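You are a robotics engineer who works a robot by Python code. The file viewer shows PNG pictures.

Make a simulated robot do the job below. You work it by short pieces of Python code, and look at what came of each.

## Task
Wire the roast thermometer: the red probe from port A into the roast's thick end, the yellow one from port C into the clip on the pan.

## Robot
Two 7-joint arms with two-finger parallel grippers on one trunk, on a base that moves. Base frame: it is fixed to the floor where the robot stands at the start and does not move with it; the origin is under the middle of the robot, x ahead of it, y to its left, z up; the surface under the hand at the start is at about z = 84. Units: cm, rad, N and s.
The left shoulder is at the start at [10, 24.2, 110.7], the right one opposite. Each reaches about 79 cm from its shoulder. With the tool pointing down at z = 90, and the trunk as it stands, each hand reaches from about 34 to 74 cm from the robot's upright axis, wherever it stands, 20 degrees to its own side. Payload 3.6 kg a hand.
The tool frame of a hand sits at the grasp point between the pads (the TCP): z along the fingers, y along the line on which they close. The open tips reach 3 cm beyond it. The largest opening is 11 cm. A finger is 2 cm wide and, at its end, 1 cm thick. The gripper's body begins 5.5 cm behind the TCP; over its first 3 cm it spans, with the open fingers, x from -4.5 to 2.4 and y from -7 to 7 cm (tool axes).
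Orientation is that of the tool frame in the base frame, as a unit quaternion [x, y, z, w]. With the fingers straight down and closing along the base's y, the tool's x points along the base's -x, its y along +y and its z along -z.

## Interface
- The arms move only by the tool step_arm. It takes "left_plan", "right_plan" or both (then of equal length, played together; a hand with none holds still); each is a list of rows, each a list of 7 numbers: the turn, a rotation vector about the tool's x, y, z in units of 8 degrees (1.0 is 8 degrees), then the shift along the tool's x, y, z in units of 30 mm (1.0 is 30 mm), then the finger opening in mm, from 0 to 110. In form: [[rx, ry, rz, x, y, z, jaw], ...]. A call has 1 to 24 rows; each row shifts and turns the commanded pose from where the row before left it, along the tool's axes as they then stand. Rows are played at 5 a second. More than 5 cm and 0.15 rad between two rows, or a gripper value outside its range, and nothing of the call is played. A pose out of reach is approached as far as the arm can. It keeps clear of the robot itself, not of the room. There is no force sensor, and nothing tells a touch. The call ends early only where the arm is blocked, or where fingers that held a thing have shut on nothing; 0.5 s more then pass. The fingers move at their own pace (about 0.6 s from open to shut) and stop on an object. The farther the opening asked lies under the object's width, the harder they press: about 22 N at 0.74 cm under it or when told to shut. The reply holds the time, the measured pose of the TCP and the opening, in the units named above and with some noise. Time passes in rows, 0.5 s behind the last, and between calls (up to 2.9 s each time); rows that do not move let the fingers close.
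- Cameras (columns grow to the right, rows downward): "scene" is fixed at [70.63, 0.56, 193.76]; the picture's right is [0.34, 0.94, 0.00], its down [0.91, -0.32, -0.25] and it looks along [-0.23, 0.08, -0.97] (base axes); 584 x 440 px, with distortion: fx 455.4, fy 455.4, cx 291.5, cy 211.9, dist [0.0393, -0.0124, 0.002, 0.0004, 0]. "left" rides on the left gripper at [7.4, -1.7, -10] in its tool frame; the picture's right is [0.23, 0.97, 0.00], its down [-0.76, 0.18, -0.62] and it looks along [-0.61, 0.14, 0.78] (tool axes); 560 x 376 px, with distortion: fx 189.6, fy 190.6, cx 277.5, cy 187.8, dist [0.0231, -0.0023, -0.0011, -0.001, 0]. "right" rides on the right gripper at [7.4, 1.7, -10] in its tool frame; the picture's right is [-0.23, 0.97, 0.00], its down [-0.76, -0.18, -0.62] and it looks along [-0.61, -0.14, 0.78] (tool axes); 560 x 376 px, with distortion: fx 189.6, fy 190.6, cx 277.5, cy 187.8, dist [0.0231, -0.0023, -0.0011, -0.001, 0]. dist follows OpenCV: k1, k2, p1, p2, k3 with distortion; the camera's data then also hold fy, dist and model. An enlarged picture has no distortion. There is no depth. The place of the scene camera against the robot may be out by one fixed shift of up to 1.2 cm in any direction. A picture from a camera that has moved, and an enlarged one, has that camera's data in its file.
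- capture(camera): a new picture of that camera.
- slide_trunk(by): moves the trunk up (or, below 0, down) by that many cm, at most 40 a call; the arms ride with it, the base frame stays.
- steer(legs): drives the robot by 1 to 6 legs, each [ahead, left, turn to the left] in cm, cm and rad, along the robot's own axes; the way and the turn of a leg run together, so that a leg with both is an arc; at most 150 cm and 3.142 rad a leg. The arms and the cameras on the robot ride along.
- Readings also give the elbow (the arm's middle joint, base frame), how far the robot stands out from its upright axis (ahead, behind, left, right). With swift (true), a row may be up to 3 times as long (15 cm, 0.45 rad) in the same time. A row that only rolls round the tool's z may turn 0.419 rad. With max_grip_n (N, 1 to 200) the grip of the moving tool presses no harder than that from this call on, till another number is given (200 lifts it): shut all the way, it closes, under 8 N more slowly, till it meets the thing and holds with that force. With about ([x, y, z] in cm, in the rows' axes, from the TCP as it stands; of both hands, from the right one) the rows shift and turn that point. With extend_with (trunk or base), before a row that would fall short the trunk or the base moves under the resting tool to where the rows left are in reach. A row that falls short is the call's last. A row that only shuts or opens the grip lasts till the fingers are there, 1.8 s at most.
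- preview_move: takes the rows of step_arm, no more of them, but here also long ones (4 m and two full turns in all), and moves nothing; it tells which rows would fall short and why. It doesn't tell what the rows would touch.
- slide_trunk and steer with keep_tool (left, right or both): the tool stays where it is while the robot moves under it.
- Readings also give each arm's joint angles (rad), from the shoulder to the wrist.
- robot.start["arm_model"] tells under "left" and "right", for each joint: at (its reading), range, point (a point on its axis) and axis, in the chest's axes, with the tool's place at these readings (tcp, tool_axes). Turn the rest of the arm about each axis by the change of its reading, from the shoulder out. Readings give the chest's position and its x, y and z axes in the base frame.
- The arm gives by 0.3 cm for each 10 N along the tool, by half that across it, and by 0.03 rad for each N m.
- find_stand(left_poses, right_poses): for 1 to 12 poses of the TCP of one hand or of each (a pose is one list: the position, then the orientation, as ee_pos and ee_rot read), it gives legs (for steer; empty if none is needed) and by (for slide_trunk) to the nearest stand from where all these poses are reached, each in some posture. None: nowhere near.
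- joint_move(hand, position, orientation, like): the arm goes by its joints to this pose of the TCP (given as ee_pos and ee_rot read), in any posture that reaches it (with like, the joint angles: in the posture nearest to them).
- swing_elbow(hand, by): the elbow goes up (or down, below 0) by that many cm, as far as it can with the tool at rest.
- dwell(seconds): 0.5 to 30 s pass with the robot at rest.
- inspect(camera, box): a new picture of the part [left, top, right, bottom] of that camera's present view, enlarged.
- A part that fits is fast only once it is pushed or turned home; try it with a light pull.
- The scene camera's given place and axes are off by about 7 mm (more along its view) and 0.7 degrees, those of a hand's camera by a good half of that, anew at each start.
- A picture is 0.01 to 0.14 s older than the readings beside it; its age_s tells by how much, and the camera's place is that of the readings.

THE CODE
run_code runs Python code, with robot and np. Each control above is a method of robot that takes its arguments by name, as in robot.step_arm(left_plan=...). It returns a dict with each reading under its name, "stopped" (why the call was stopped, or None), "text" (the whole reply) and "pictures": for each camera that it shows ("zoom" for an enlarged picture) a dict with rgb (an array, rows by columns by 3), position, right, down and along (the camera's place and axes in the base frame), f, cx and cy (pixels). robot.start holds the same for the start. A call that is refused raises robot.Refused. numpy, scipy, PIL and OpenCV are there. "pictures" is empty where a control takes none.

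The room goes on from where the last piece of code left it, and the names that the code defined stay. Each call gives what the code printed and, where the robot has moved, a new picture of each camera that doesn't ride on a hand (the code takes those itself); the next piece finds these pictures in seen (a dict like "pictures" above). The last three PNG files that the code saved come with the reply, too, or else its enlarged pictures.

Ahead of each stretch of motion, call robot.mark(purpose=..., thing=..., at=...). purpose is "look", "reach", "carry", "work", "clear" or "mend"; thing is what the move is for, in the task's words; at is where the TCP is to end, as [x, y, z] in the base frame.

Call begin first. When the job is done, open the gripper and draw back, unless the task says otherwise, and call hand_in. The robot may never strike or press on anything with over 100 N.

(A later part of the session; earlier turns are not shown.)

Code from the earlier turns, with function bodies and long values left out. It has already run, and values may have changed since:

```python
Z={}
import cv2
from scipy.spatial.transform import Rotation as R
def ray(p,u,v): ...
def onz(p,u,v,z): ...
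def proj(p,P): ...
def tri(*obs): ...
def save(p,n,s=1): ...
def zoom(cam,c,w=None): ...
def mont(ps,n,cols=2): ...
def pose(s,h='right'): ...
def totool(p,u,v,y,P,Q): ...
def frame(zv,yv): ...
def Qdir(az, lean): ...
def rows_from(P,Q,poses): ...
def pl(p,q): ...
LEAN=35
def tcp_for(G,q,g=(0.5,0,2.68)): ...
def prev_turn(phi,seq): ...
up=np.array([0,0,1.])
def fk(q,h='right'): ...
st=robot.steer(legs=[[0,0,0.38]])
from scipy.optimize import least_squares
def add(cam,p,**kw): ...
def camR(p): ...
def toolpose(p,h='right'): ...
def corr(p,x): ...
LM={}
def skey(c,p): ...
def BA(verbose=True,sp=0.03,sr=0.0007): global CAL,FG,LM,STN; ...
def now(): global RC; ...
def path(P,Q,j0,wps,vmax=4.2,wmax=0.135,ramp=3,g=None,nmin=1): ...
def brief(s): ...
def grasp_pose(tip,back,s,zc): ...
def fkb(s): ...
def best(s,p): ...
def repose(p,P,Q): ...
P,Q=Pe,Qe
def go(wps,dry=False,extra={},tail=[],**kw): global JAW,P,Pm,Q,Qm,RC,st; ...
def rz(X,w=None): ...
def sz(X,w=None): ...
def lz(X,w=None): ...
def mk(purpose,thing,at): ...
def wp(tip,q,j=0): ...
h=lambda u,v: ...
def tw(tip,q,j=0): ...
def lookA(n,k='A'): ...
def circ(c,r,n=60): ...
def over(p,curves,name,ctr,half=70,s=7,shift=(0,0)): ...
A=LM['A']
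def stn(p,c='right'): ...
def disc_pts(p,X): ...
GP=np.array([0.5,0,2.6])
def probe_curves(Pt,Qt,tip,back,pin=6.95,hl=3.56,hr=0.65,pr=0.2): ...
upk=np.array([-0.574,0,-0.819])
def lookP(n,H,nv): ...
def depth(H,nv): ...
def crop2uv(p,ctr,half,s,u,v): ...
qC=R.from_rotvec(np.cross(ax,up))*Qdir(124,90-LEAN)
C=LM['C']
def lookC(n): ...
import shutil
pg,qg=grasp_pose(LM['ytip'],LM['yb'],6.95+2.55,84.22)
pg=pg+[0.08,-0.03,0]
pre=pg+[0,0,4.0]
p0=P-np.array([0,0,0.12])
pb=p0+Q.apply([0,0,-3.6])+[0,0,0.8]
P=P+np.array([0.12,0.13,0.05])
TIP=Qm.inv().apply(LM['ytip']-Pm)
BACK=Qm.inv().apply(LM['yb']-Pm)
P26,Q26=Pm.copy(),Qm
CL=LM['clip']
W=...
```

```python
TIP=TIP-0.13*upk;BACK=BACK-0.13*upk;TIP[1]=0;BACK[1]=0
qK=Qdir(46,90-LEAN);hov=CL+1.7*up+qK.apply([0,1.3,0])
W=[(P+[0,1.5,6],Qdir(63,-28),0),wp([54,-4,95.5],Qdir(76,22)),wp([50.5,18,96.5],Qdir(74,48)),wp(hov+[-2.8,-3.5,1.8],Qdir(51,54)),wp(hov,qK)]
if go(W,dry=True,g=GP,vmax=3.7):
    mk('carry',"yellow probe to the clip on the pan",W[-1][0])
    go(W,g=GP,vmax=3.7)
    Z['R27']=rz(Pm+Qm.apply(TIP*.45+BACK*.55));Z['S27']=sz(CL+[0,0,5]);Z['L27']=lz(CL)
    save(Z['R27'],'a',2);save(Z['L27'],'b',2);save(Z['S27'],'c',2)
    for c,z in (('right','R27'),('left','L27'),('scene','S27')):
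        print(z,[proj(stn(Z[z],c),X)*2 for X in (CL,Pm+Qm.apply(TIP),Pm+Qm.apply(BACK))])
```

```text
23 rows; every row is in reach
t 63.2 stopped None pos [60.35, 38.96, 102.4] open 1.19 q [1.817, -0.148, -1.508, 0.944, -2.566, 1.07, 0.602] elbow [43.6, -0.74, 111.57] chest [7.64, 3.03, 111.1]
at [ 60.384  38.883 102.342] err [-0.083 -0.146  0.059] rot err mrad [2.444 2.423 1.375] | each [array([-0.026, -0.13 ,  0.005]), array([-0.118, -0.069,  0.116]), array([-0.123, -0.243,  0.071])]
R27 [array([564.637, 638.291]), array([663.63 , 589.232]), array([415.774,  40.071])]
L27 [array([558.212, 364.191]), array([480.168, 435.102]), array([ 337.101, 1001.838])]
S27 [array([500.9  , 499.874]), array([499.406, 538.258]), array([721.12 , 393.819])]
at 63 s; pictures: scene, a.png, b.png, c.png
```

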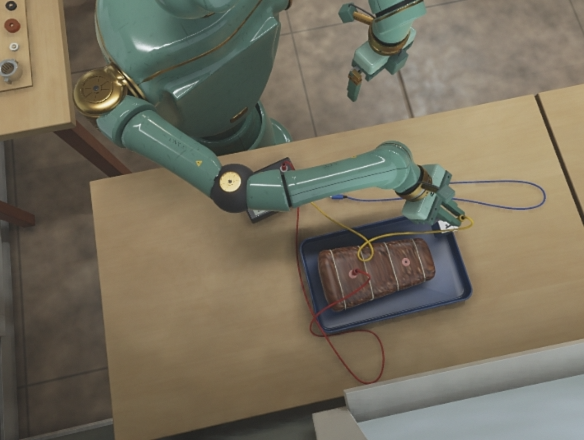

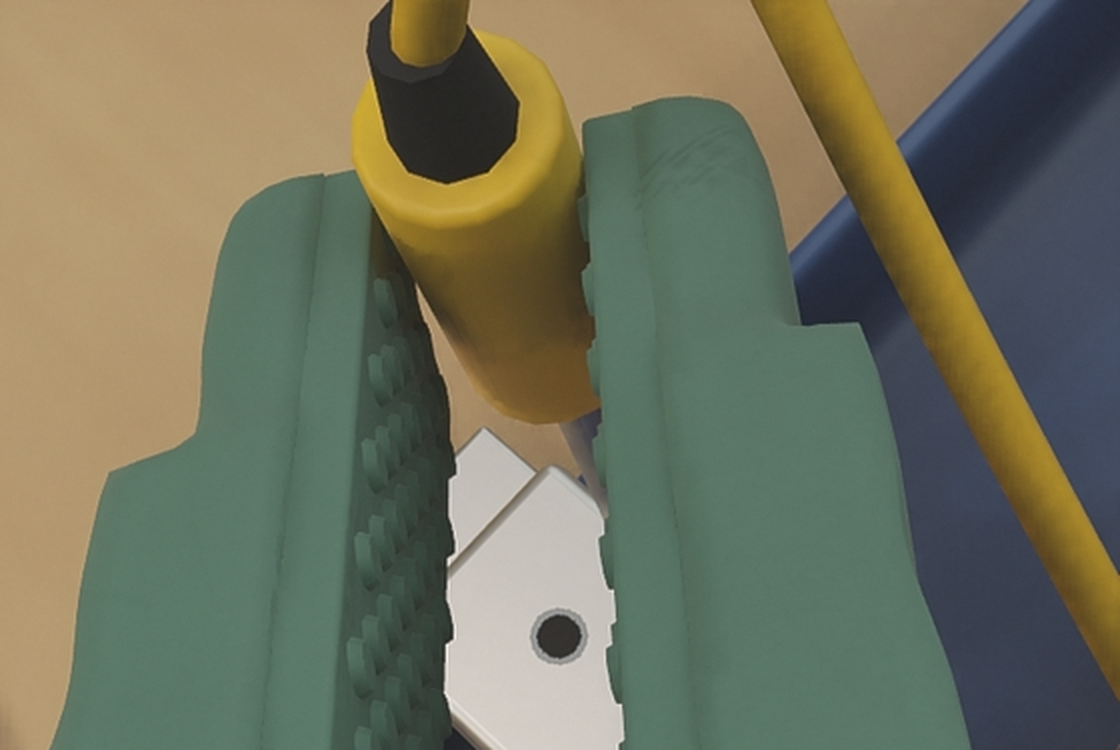

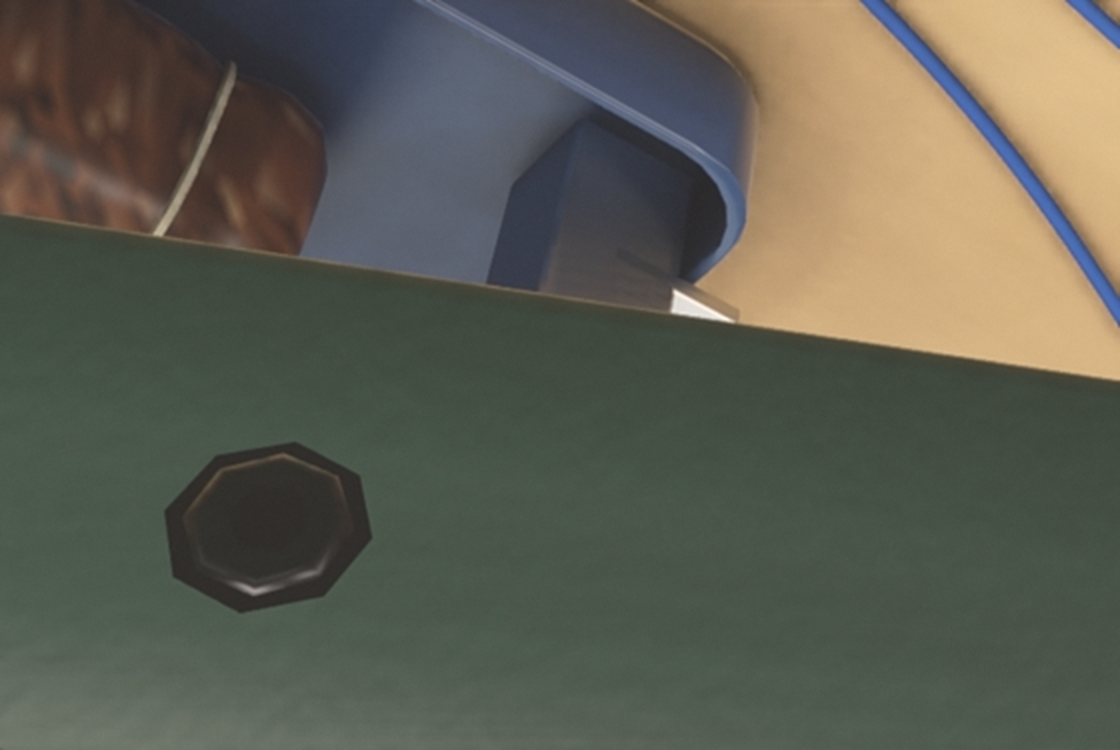

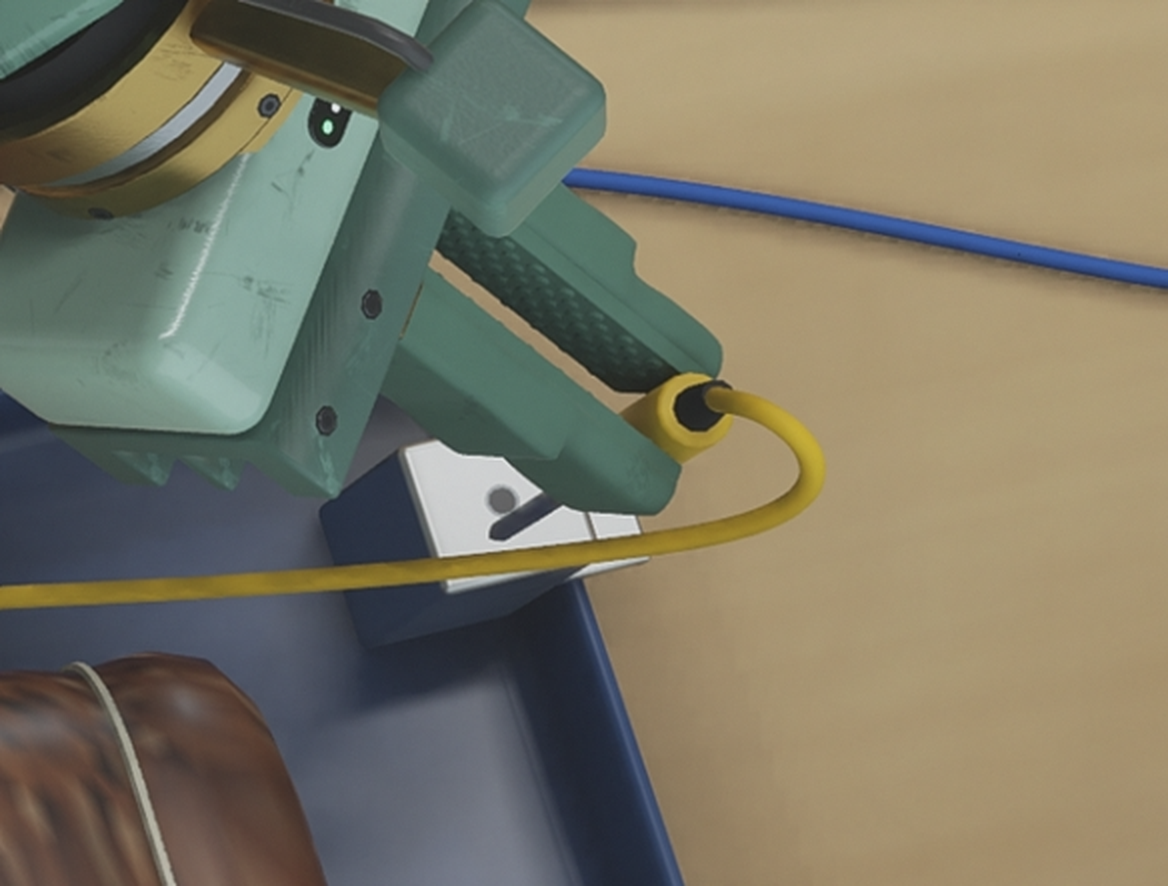

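```python
ctr=Pm+Qm.apply(TIP*.35+BACK*.65)
over(stn(Z['R27']),probe_curves(Pm,Qm,TIP,BACK),'a',ctr,half=140,s=4)
over(stn(Z['R26']),probe_curves(P26,Q26,TIP,BACK),'b',P26+Q26.apply(TIP*.35+BACK*.65),half=140,s=4)
over(stn(Z['S27'],'scene'),probe_curves(Pm,Qm,TIP,BACK)+[(circ(CL,0.3),(255,0,255))],'c',Pm+Qm.apply(TIP*.5+BACK*.5),half=80,s=7)
```

```text
at 63 s; pictures: a.png, b.png, c.png
```

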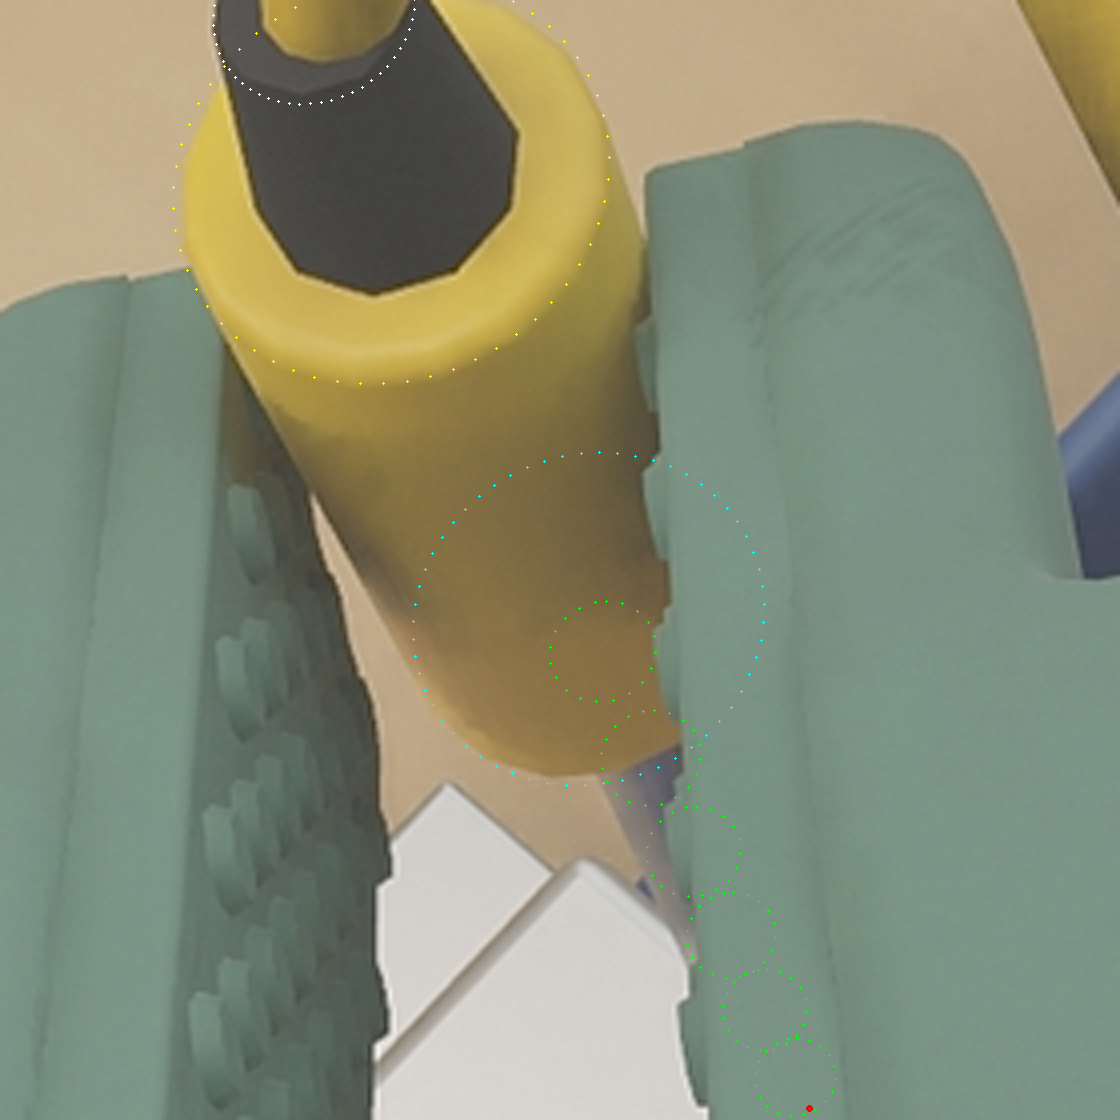

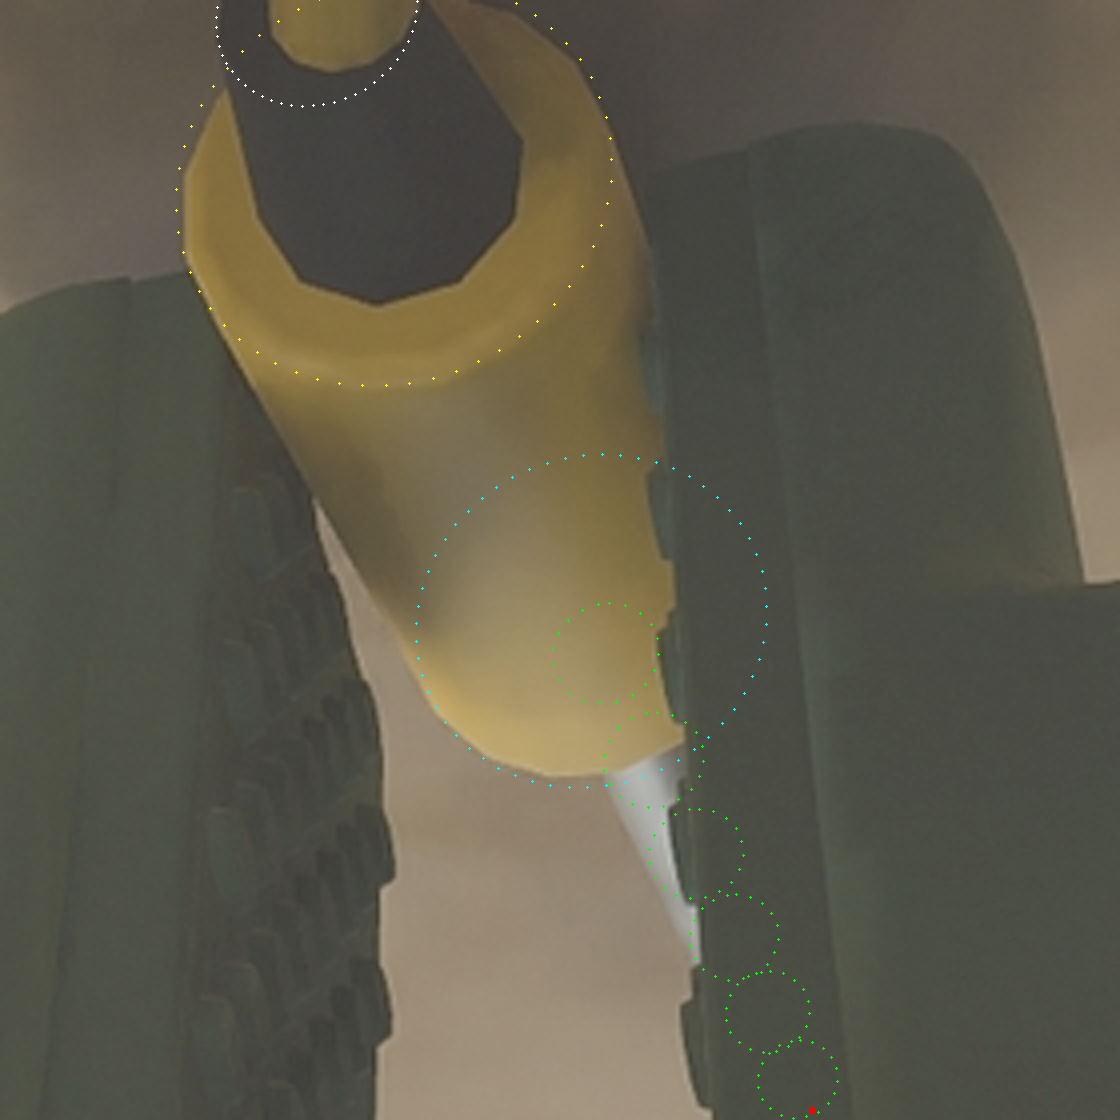

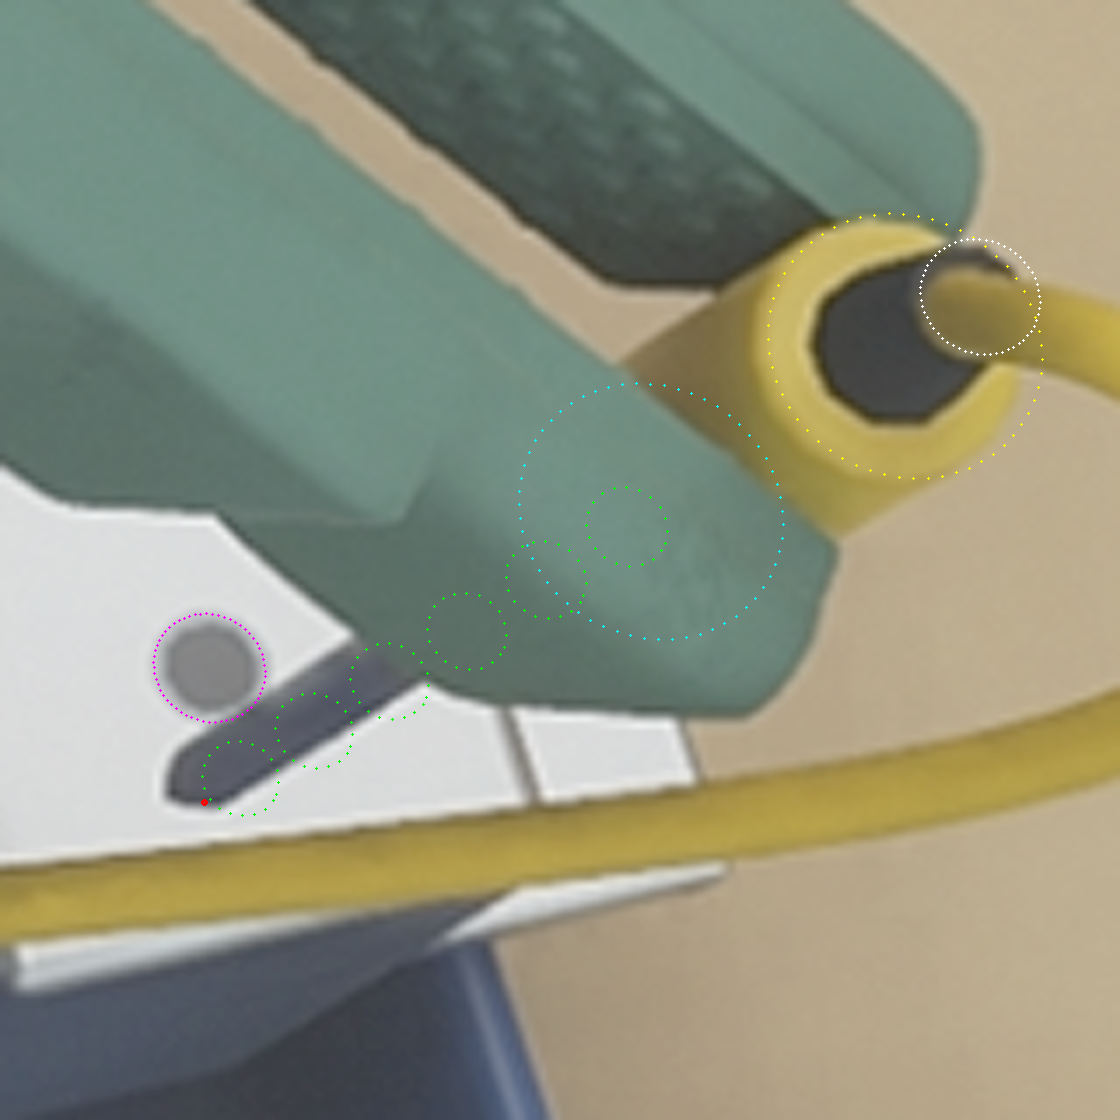

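```python
pS=stn(Z['S27'],'scene');pR=stn(Z['R27']);c0=Pm+Qm.apply(TIP*.5+BACK*.5)
uvt=crop2uv(pS,c0,80,7,172,795);uvb=crop2uv(pS,c0,80,7,893,343)
TIP=TIP+0.095*upk;BACK=BACK-0.035*upk;a_t=(BACK-TIP)/np.linalg.norm(BACK-TIP)
def f(d): return np.r_[(proj(pR,CL-d)-h(559,636))/1.0,(proj(pS,Pm+Qm.apply(TIP)+d)-uvt)/0.7,(proj(pS,Pm+Qm.apply(TIP+10.51*a_t)+d)-uvb)/1.5,d/0.2]
s=least_squares(f,np.zeros(3));print(s.x,s.fun)
tipnow=Pm+Qm.apply(TIP)+s.x;OFF=P+Q.apply(TIP)-tipnow;print(tipnow-CL,OFF)
ax=Qm.apply(a_t);dq=R.from_rotvec(np.cross(ax,up));qK2=dq*Q;print(dq.as_rotvec())
mk('work',"yellow probe into the clip on the pan",wp(CL-4.2*up,qK2)[0])
yv=Q.apply([0,1,0])
go([],tail=[tw(CL+dz*up+dy*yv,qK2) for dz,dy in ((1.4,0.65),(0.95,0.1),(0.5,0),(0.1,0),(-0.3,0),(-0.7,0))])
lookP('28',CL,up)
```

```text
[-0.008 -0.111  0.107] [ 0.164 -0.531  0.347  0.193  0.218  0.512 -0.039 -0.553  0.533]
[ 0.75  -1.2    1.865] [ 0.119  0.229 -0.165]
[ 0.003 -0.008  0.   ]
t 64.7 stopped None pos [59.5, 40.18, 99.45] open 1.19 q [1.801, -0.194, -1.593, 0.901, -2.559, 1.0, 0.691] elbow [42.87, 0.54, 110.66] chest [7.64, 3.03, 111.12]
at [59.572 40.09  99.592] err [-0.064 -0.107 -0.106] rot err mrad [-0.324  2.127  2.159] | each [array([-0.037, -0.039, -0.076]), array([-0.136, -0.017, -0.249]), array([-0.028, -0.287, -0.003])]
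depth 0.9761113364409653 side [-0.028 -0.122  0.   ]
at 65 s; pictures: scene, a.png, c.png, b.png
```

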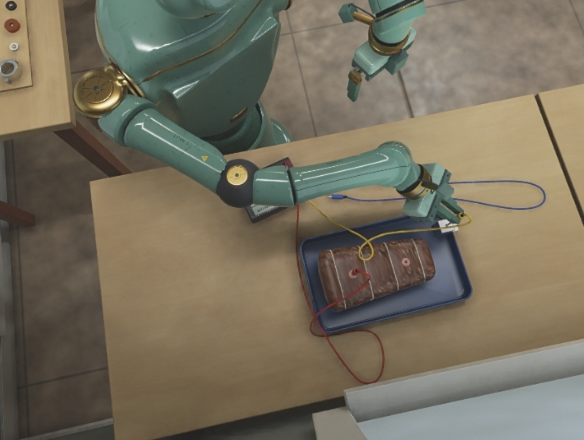

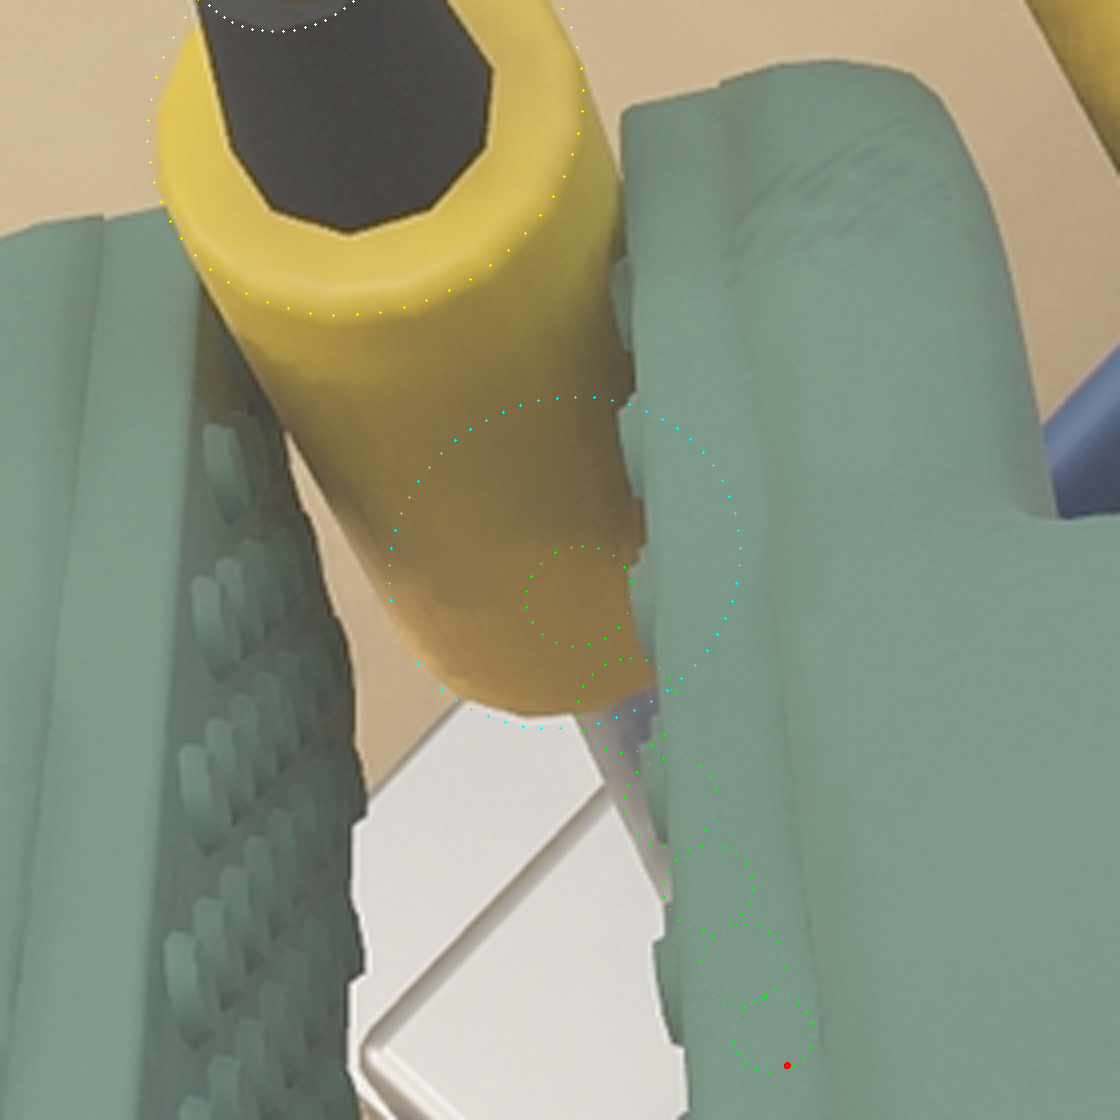

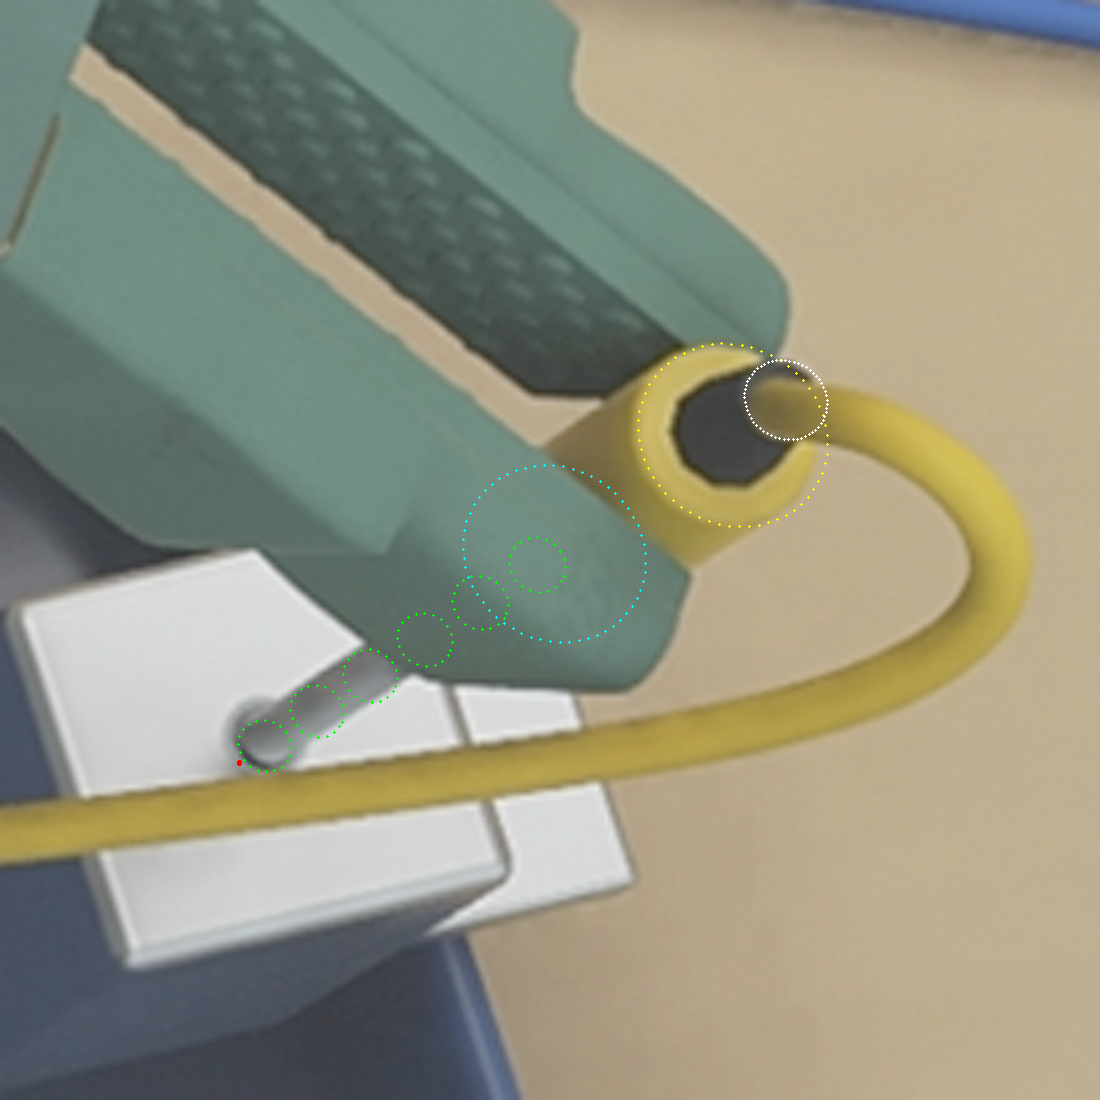

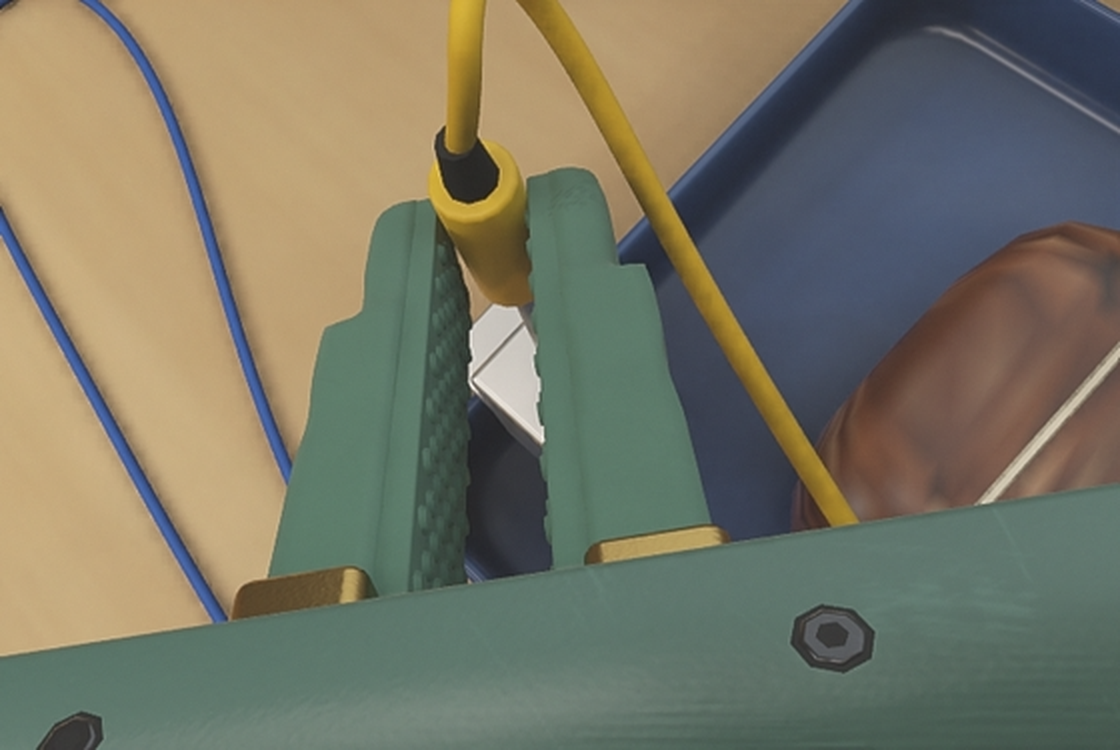

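```python
OFF=OFF+np.array([0,-0.03,0]);dc=0.7
for dn in [2.0,3.0,3.9,4.55,5.0]:
    n=int(np.ceil((dn-dc)/0.45))
    ok=go([],tail=[tw(CL-x*up,qK2) for x in np.linspace(dc,dn,n+1)[1:]]);dc=dn
    dm,sd=depth(CL,up);print('>> cmd',dc,'depth',dm,'give',dc+0.2-dm,sd)
    if not ok or dc+0.2-dm>0.42: break
lookP('29',CL,up)
```

```text
t 65.7 stopped None pos [59.47, 40.06, 98.31] open 1.19 q [1.778, -0.194, -1.604, 0.906, -2.587, 0.986, 0.717] elbow [42.93, 0.59, 110.05] chest [7.64, 3.03, 111.12]
at [59.481 40.089 98.306] err [-0.155 -0.078 -0.092] rot err mrad [ 0.111 -1.502  1.576] | each [array([-0.168,  0.016, -0.051]), array([-0.166, -0.107, -0.089]), array([-0.125, -0.17 , -0.15 ])]
>> cmd 2.0 depth 2.254850357385976 give -0.05485035738597599 [ 0.023 -0.125  0.   ]
t 66.7 stopped None pos [59.59, 40.07, 97.58] open 1.19 q [1.763, -0.192, -1.609, 0.904, -2.602, 0.972, 0.733] elbow [42.78, 0.3, 109.56] chest [7.6, 3.01, 111.12]
at [59.561 39.996 97.612] err [-0.076 -0.171  0.214] rot err mrad [ 3.598 -3.053  2.503] | each [array([-0.053, -0.059,  0.232]), array([-0.046, -0.097,  0.181]), array([-0.134, -0.39 ,  0.222])]
>> cmd 3.0 depth 2.9392610730316306 give 0.26073892696836953 [-0.07 -0.07  0.  ]
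t 67.6 stopped None pos [59.53, 39.99, 96.65] open 1.19 q [1.777, -0.195, -1.676, 0.904, -2.571, 0.932, 0.792] elbow [42.88, 0.87, 109.68] chest [7.62, 3.03, 111.1]
at [59.514 40.032 96.656] err [-0.122 -0.135  0.157] rot err mrad [ 6.184 -6.278  3.624] | each [array([-0.092, -0.021,  0.189]), array([-0.106, -0.177,  0.151]), array([-0.178, -0.24 ,  0.121])]
>> cmd 3.9 depth 3.8847270939093903 give 0.21527290609060934 [-0.055 -0.135  0.   ]
t 68.1 stopped None pos [59.46, 40.11, 96.2] open 1.19 q [1.768, -0.194, -1.679, 0.904, -2.581, 0.925, 0.801] elbow [42.8, 0.57, 109.47] chest [7.59, 3.01, 111.11]
at [59.514 40.064 96.228] err [-0.122 -0.103  0.379] rot err mrad [ 8.752 -7.355  3.65 ] | each [array([-0.097, -0.073,  0.417]), array([-0.176, -0.057,  0.351]), array([-0.1  , -0.189,  0.357])]
>> cmd 4.55 depth 4.305931077412609 give 0.44406892258739106 [-0.066 -0.193  0.   ]
depth 4.305931077412609 side [-0.066 -0.193  0.   ]
at 68 s; pictures: scene, a.png, c.png, b.png
```

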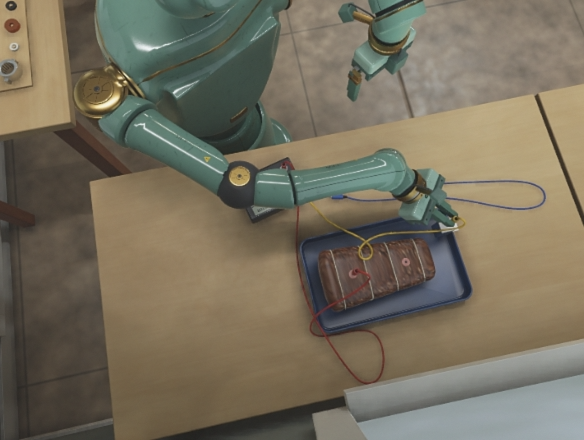

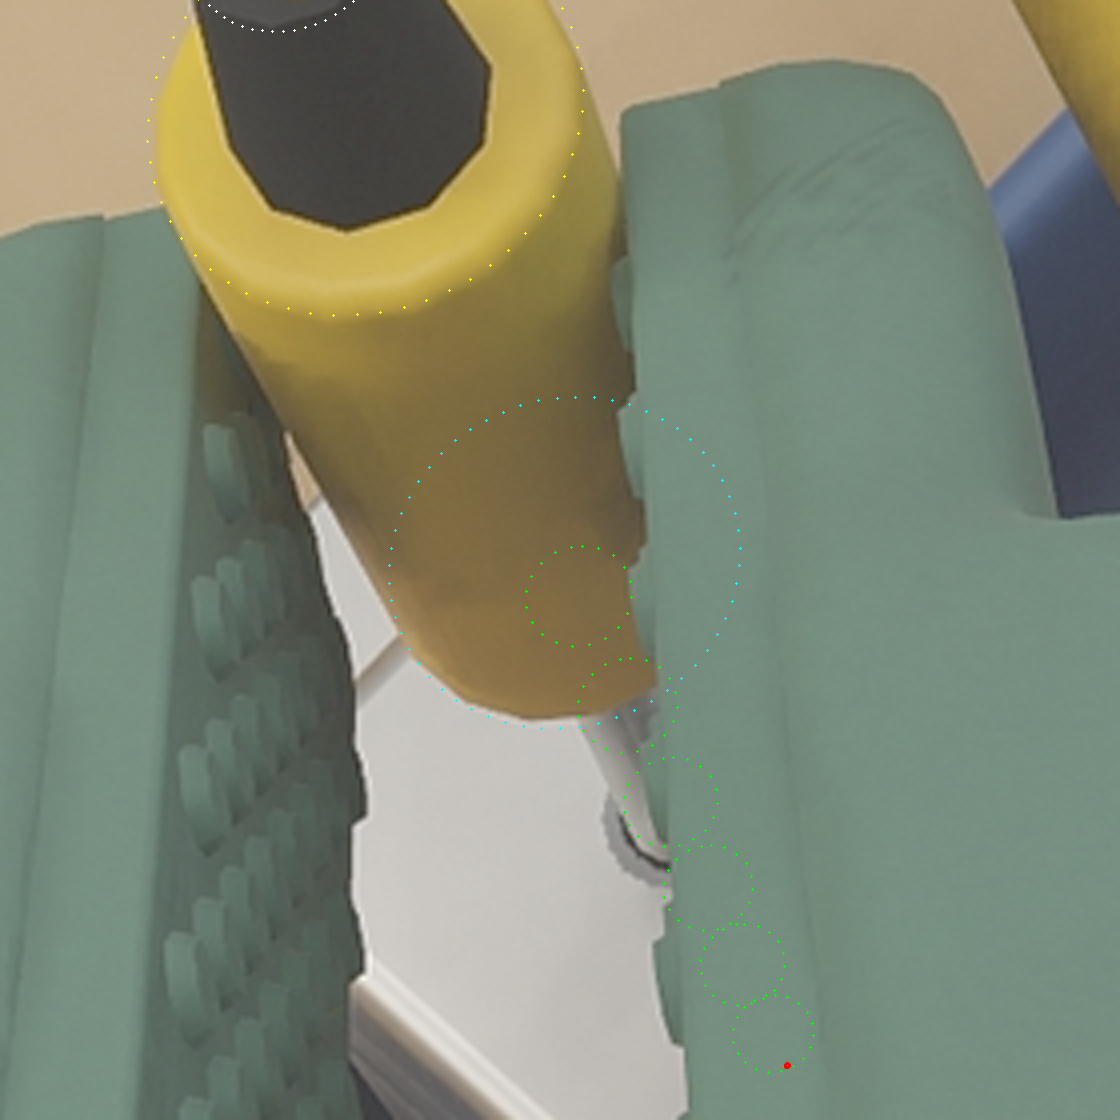

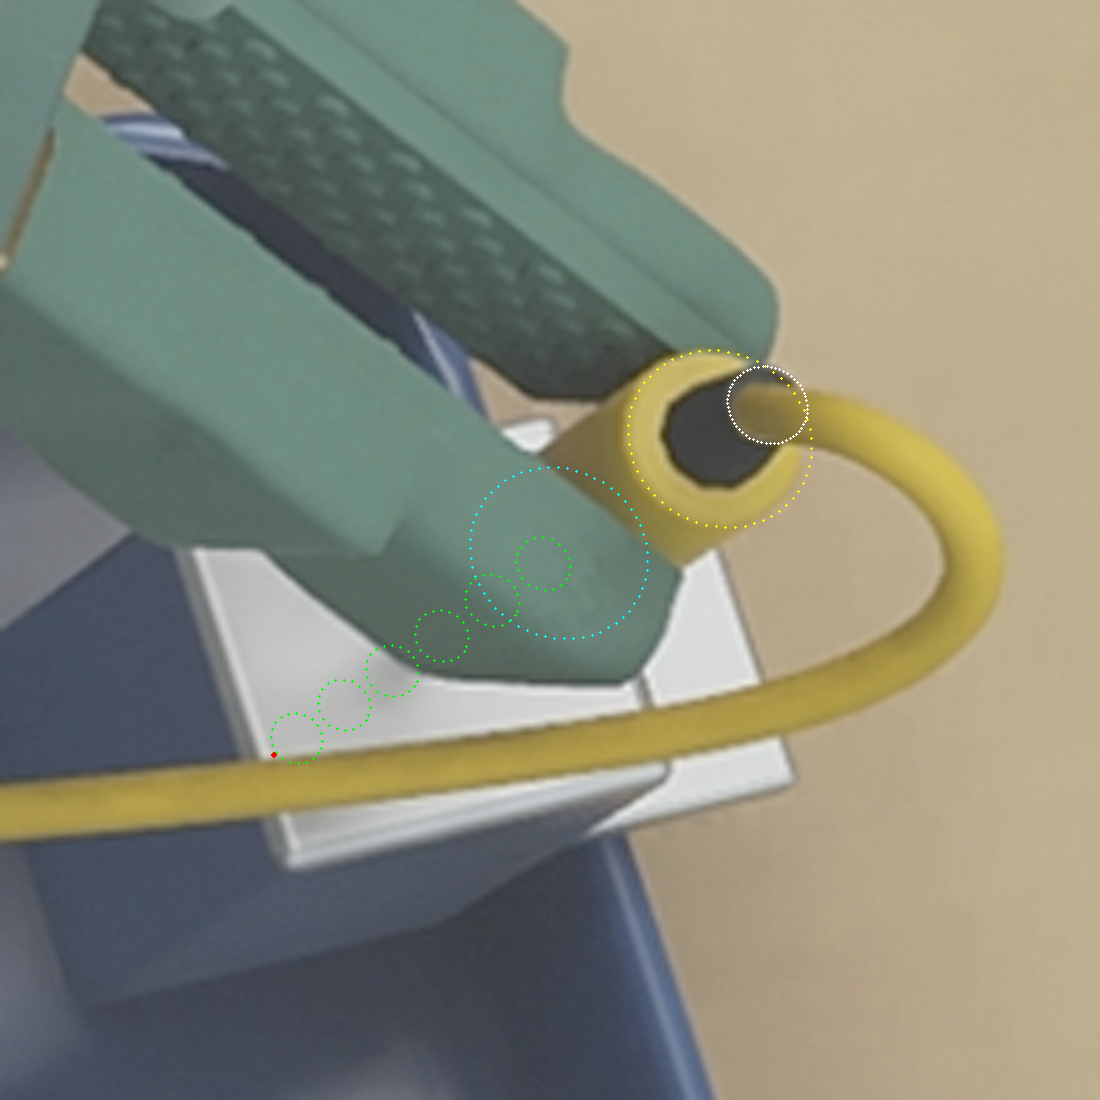

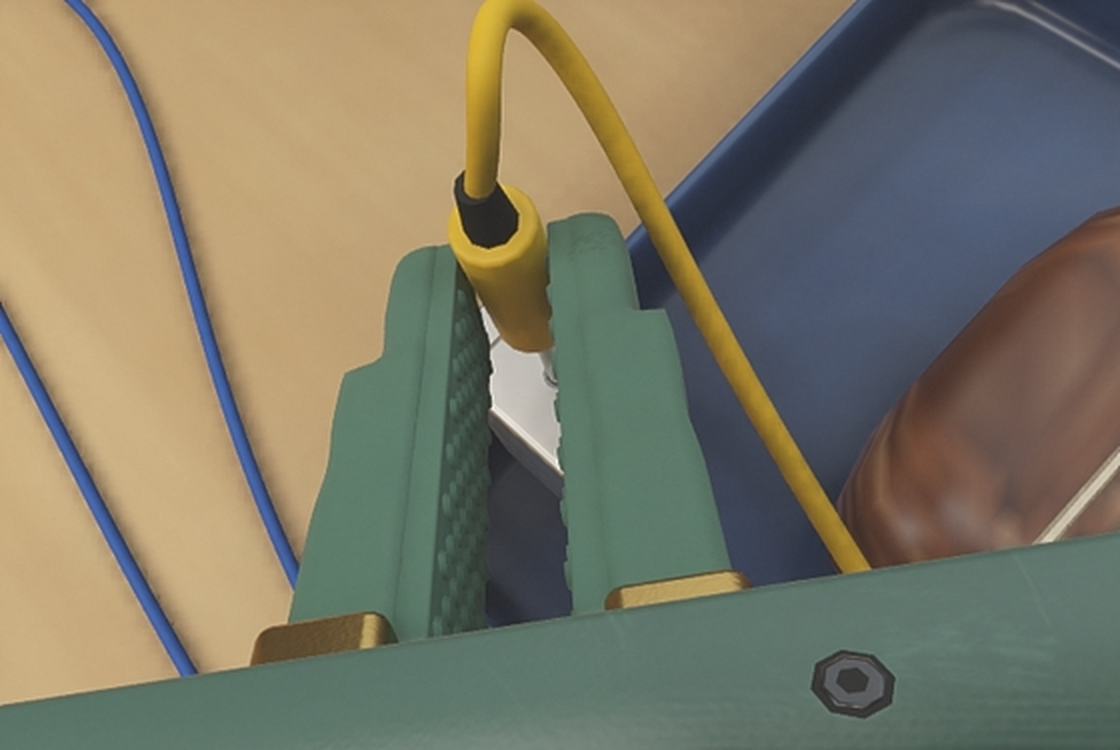

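```python
go([],tail=[tw(CL-x*up,qK2) for x in (4.72,4.85)]);dc=4.85
dm,sd=depth(CL,up);print('>> cmd',dc,'depth',dm,'give',dc+0.2-dm,sd)
lookP('30',CL,up)
def shift(a,b,box):
    l,t,r,bb=box;ga=cv2.cvtColor(a['rgb'],cv2.COLOR_RGB2GRAY);gb=cv2.cvtColor(b['rgb'],cv2.COLOR_RGB2GRAY)
    ga=cv2.resize(ga,None,fx=6,fy=6,interpolation=cv2.INTER_CUBIC);gb=cv2.resize(gb,None,fx=6,fy=6,interpolation=cv2.INTER_CUBIC)
    m=cv2.matchTemplate(gb,ga[6*t:6*bb,6*l:6*r],cv2.TM_CCOEFF_NORMED);_,v,_,loc=cv2.minMaxLoc(m)
    return np.array(loc)/6-[l,t]-[b['cx']-a['cx'],b['cy']-a['cy']],v
pS=stn(Z['S29'],'scene');c=proj(pS,CL+[0,0,6.2]).astype(int);BOX=(c[0]-22,c[1]-20,c[0]+12,c[1]+22)
print('handle shift px',shift(Z['S29'],Z['S30'],BOX),'px per cm down',proj(pS,CL+[0,0,5.7])-proj(pS,CL+[0,0,6.7]))
```

```text
t 68.7 stopped None pos [59.43, 40.06, 96.16] open 1.19 q [1.763, -0.192, -1.679, 0.908, -2.594, 0.918, 0.812] elbow [42.71, 0.27, 109.43] chest [7.41, 2.93, 111.15]
at [59.435 40.037 96.233] err [-0.201 -0.13   0.685] rot err mrad [ 12.761 -12.69    4.912] | each [array([-0.284, -0.101,  0.695]), array([-0.206, -0.107,  0.611]), array([-0.088, -0.19 ,  0.745])]
>> cmd 4.85 depth 4.281905278770807 give 0.7680947212291924 [-0.04  -0.211  0.   ]
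depth 4.281905278770807 side [-0.04  -0.211  0.   ]
handle shift px (array([-1.833, -0.5  ]), 0.9932019114494324) px per cm down [-9.617  6.419]
at 69 s; pictures: scene, a.png, c.png, b.png
```

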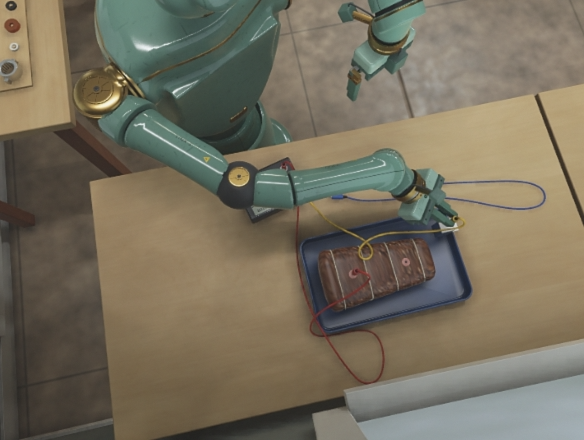

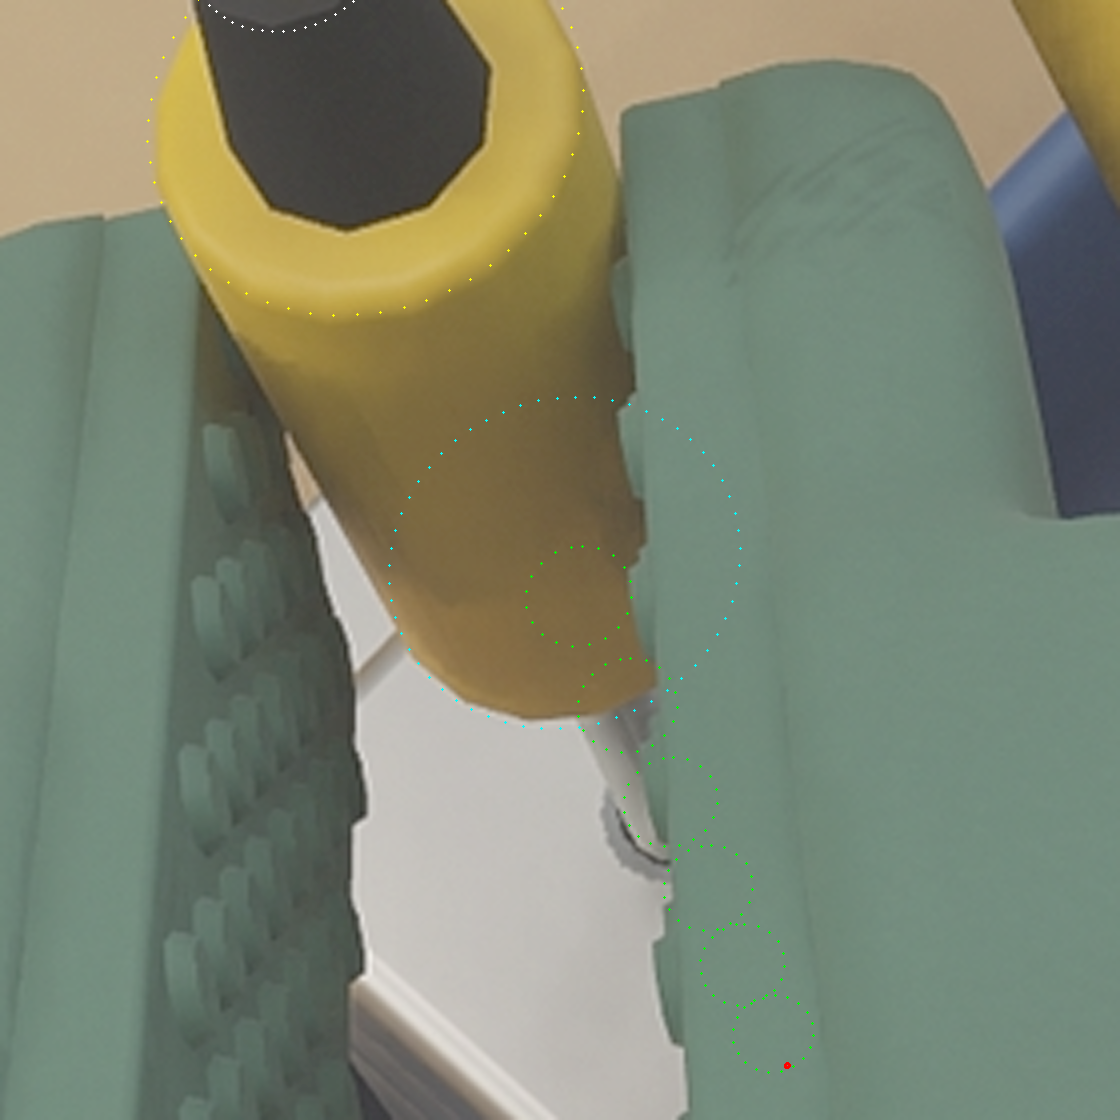

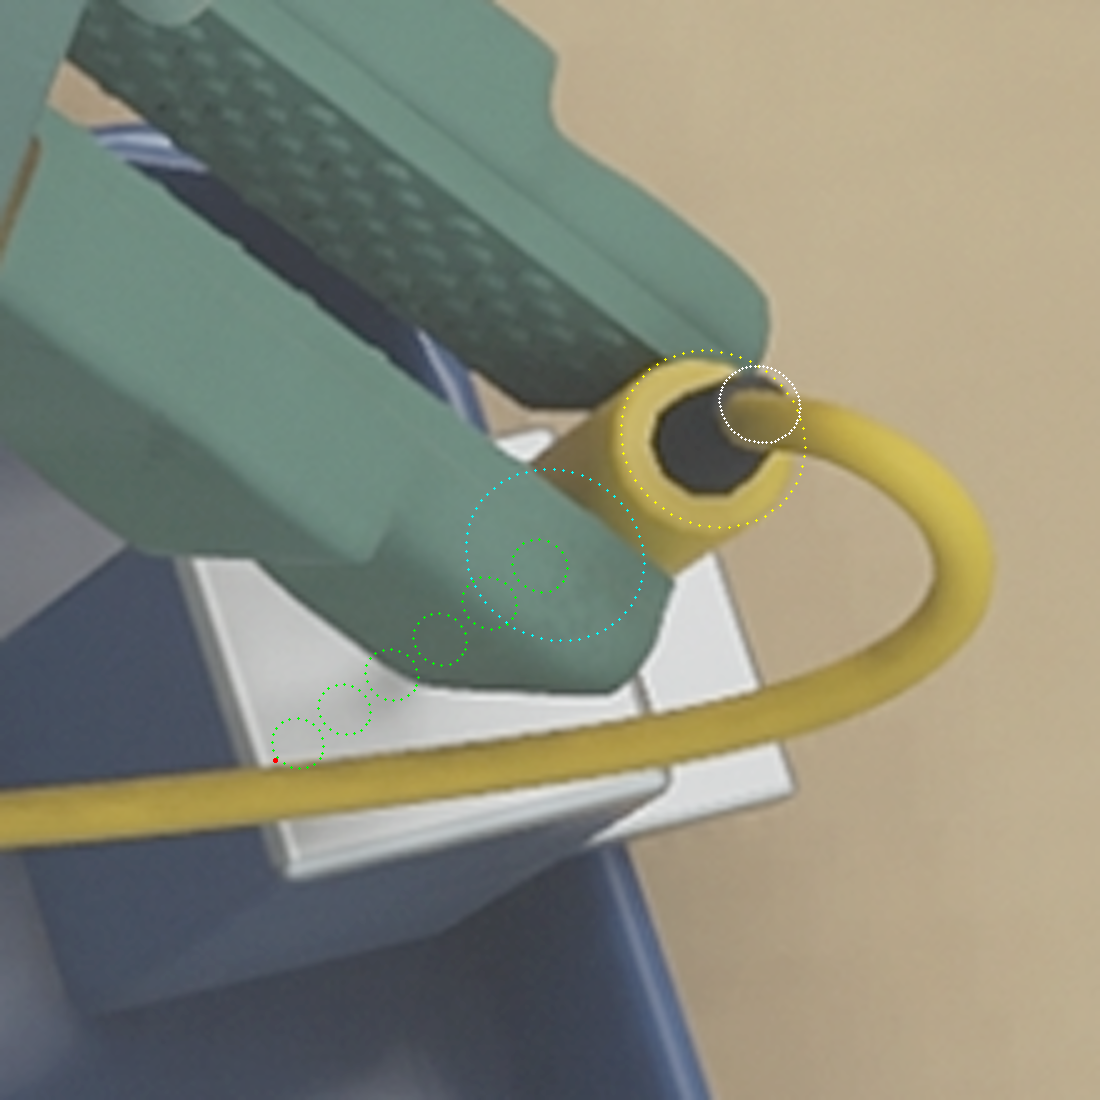

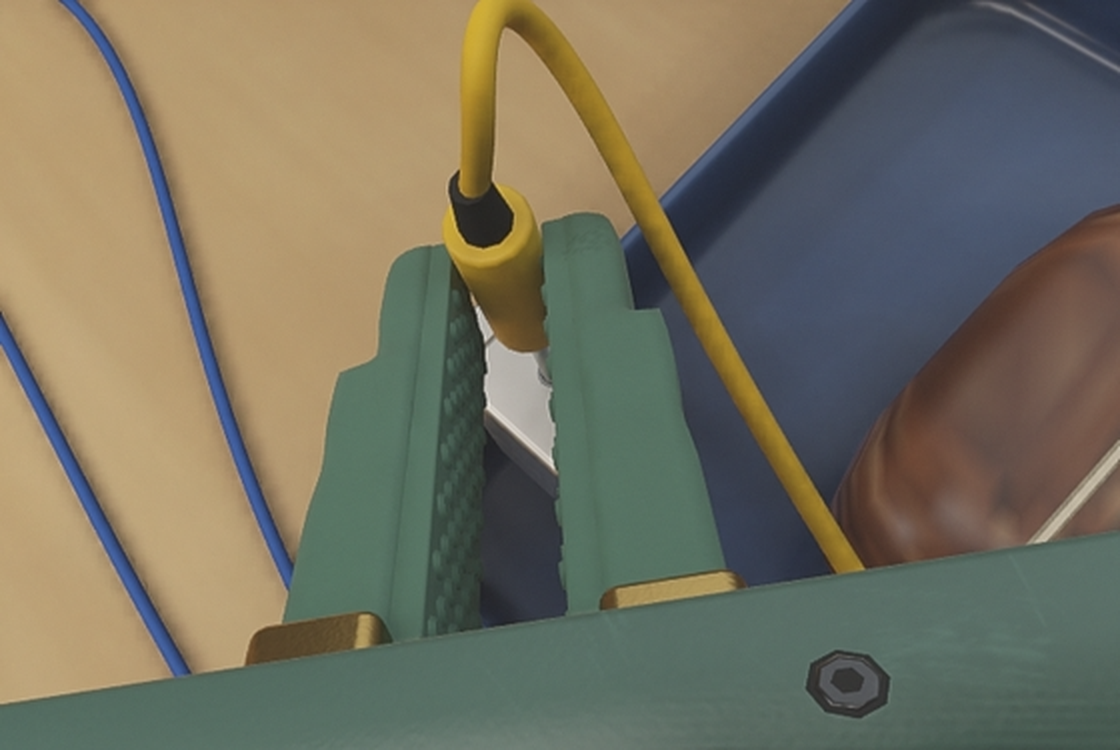

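```python
mk('work',"light pull on the yellow probe",wp(CL-4.1*up,qK2)[0])
go([],tail=[tw(CL-x*up,qK2) for x in (4.35,3.9)])
lookP('31',CL,up)
print('handle shift px',shift(Z['S29'],Z['S31'],BOX))
Z['Sall']=zoom('scene',(360,220),260);save(Z['Sall'],'c',2)
```

```text
t 69.6 stopped None pos [59.64, 40.14, 96.25] open 1.19 q [1.772, -0.197, -1.672, 0.895, -2.56, 0.929, 0.78] elbow [42.75, 0.6, 109.63] chest [7.56, 3.04, 111.06]
at [59.576 40.154 96.319] err [-0.06  -0.013 -0.179] rot err mrad [3.288 2.981 3.092] | each [array([-0.126, -0.022, -0.145]), array([ 0.004, -0.027, -0.249]), array([-0.04 ,  0.012, -0.154])]
depth 4.243867504456318 side [-0.022 -0.225  0.   ]
handle shift px (array([1.833, 2.167]), 0.9934921264648438)
at 70 s; pictures: scene, a.png, b.png, c.png
```

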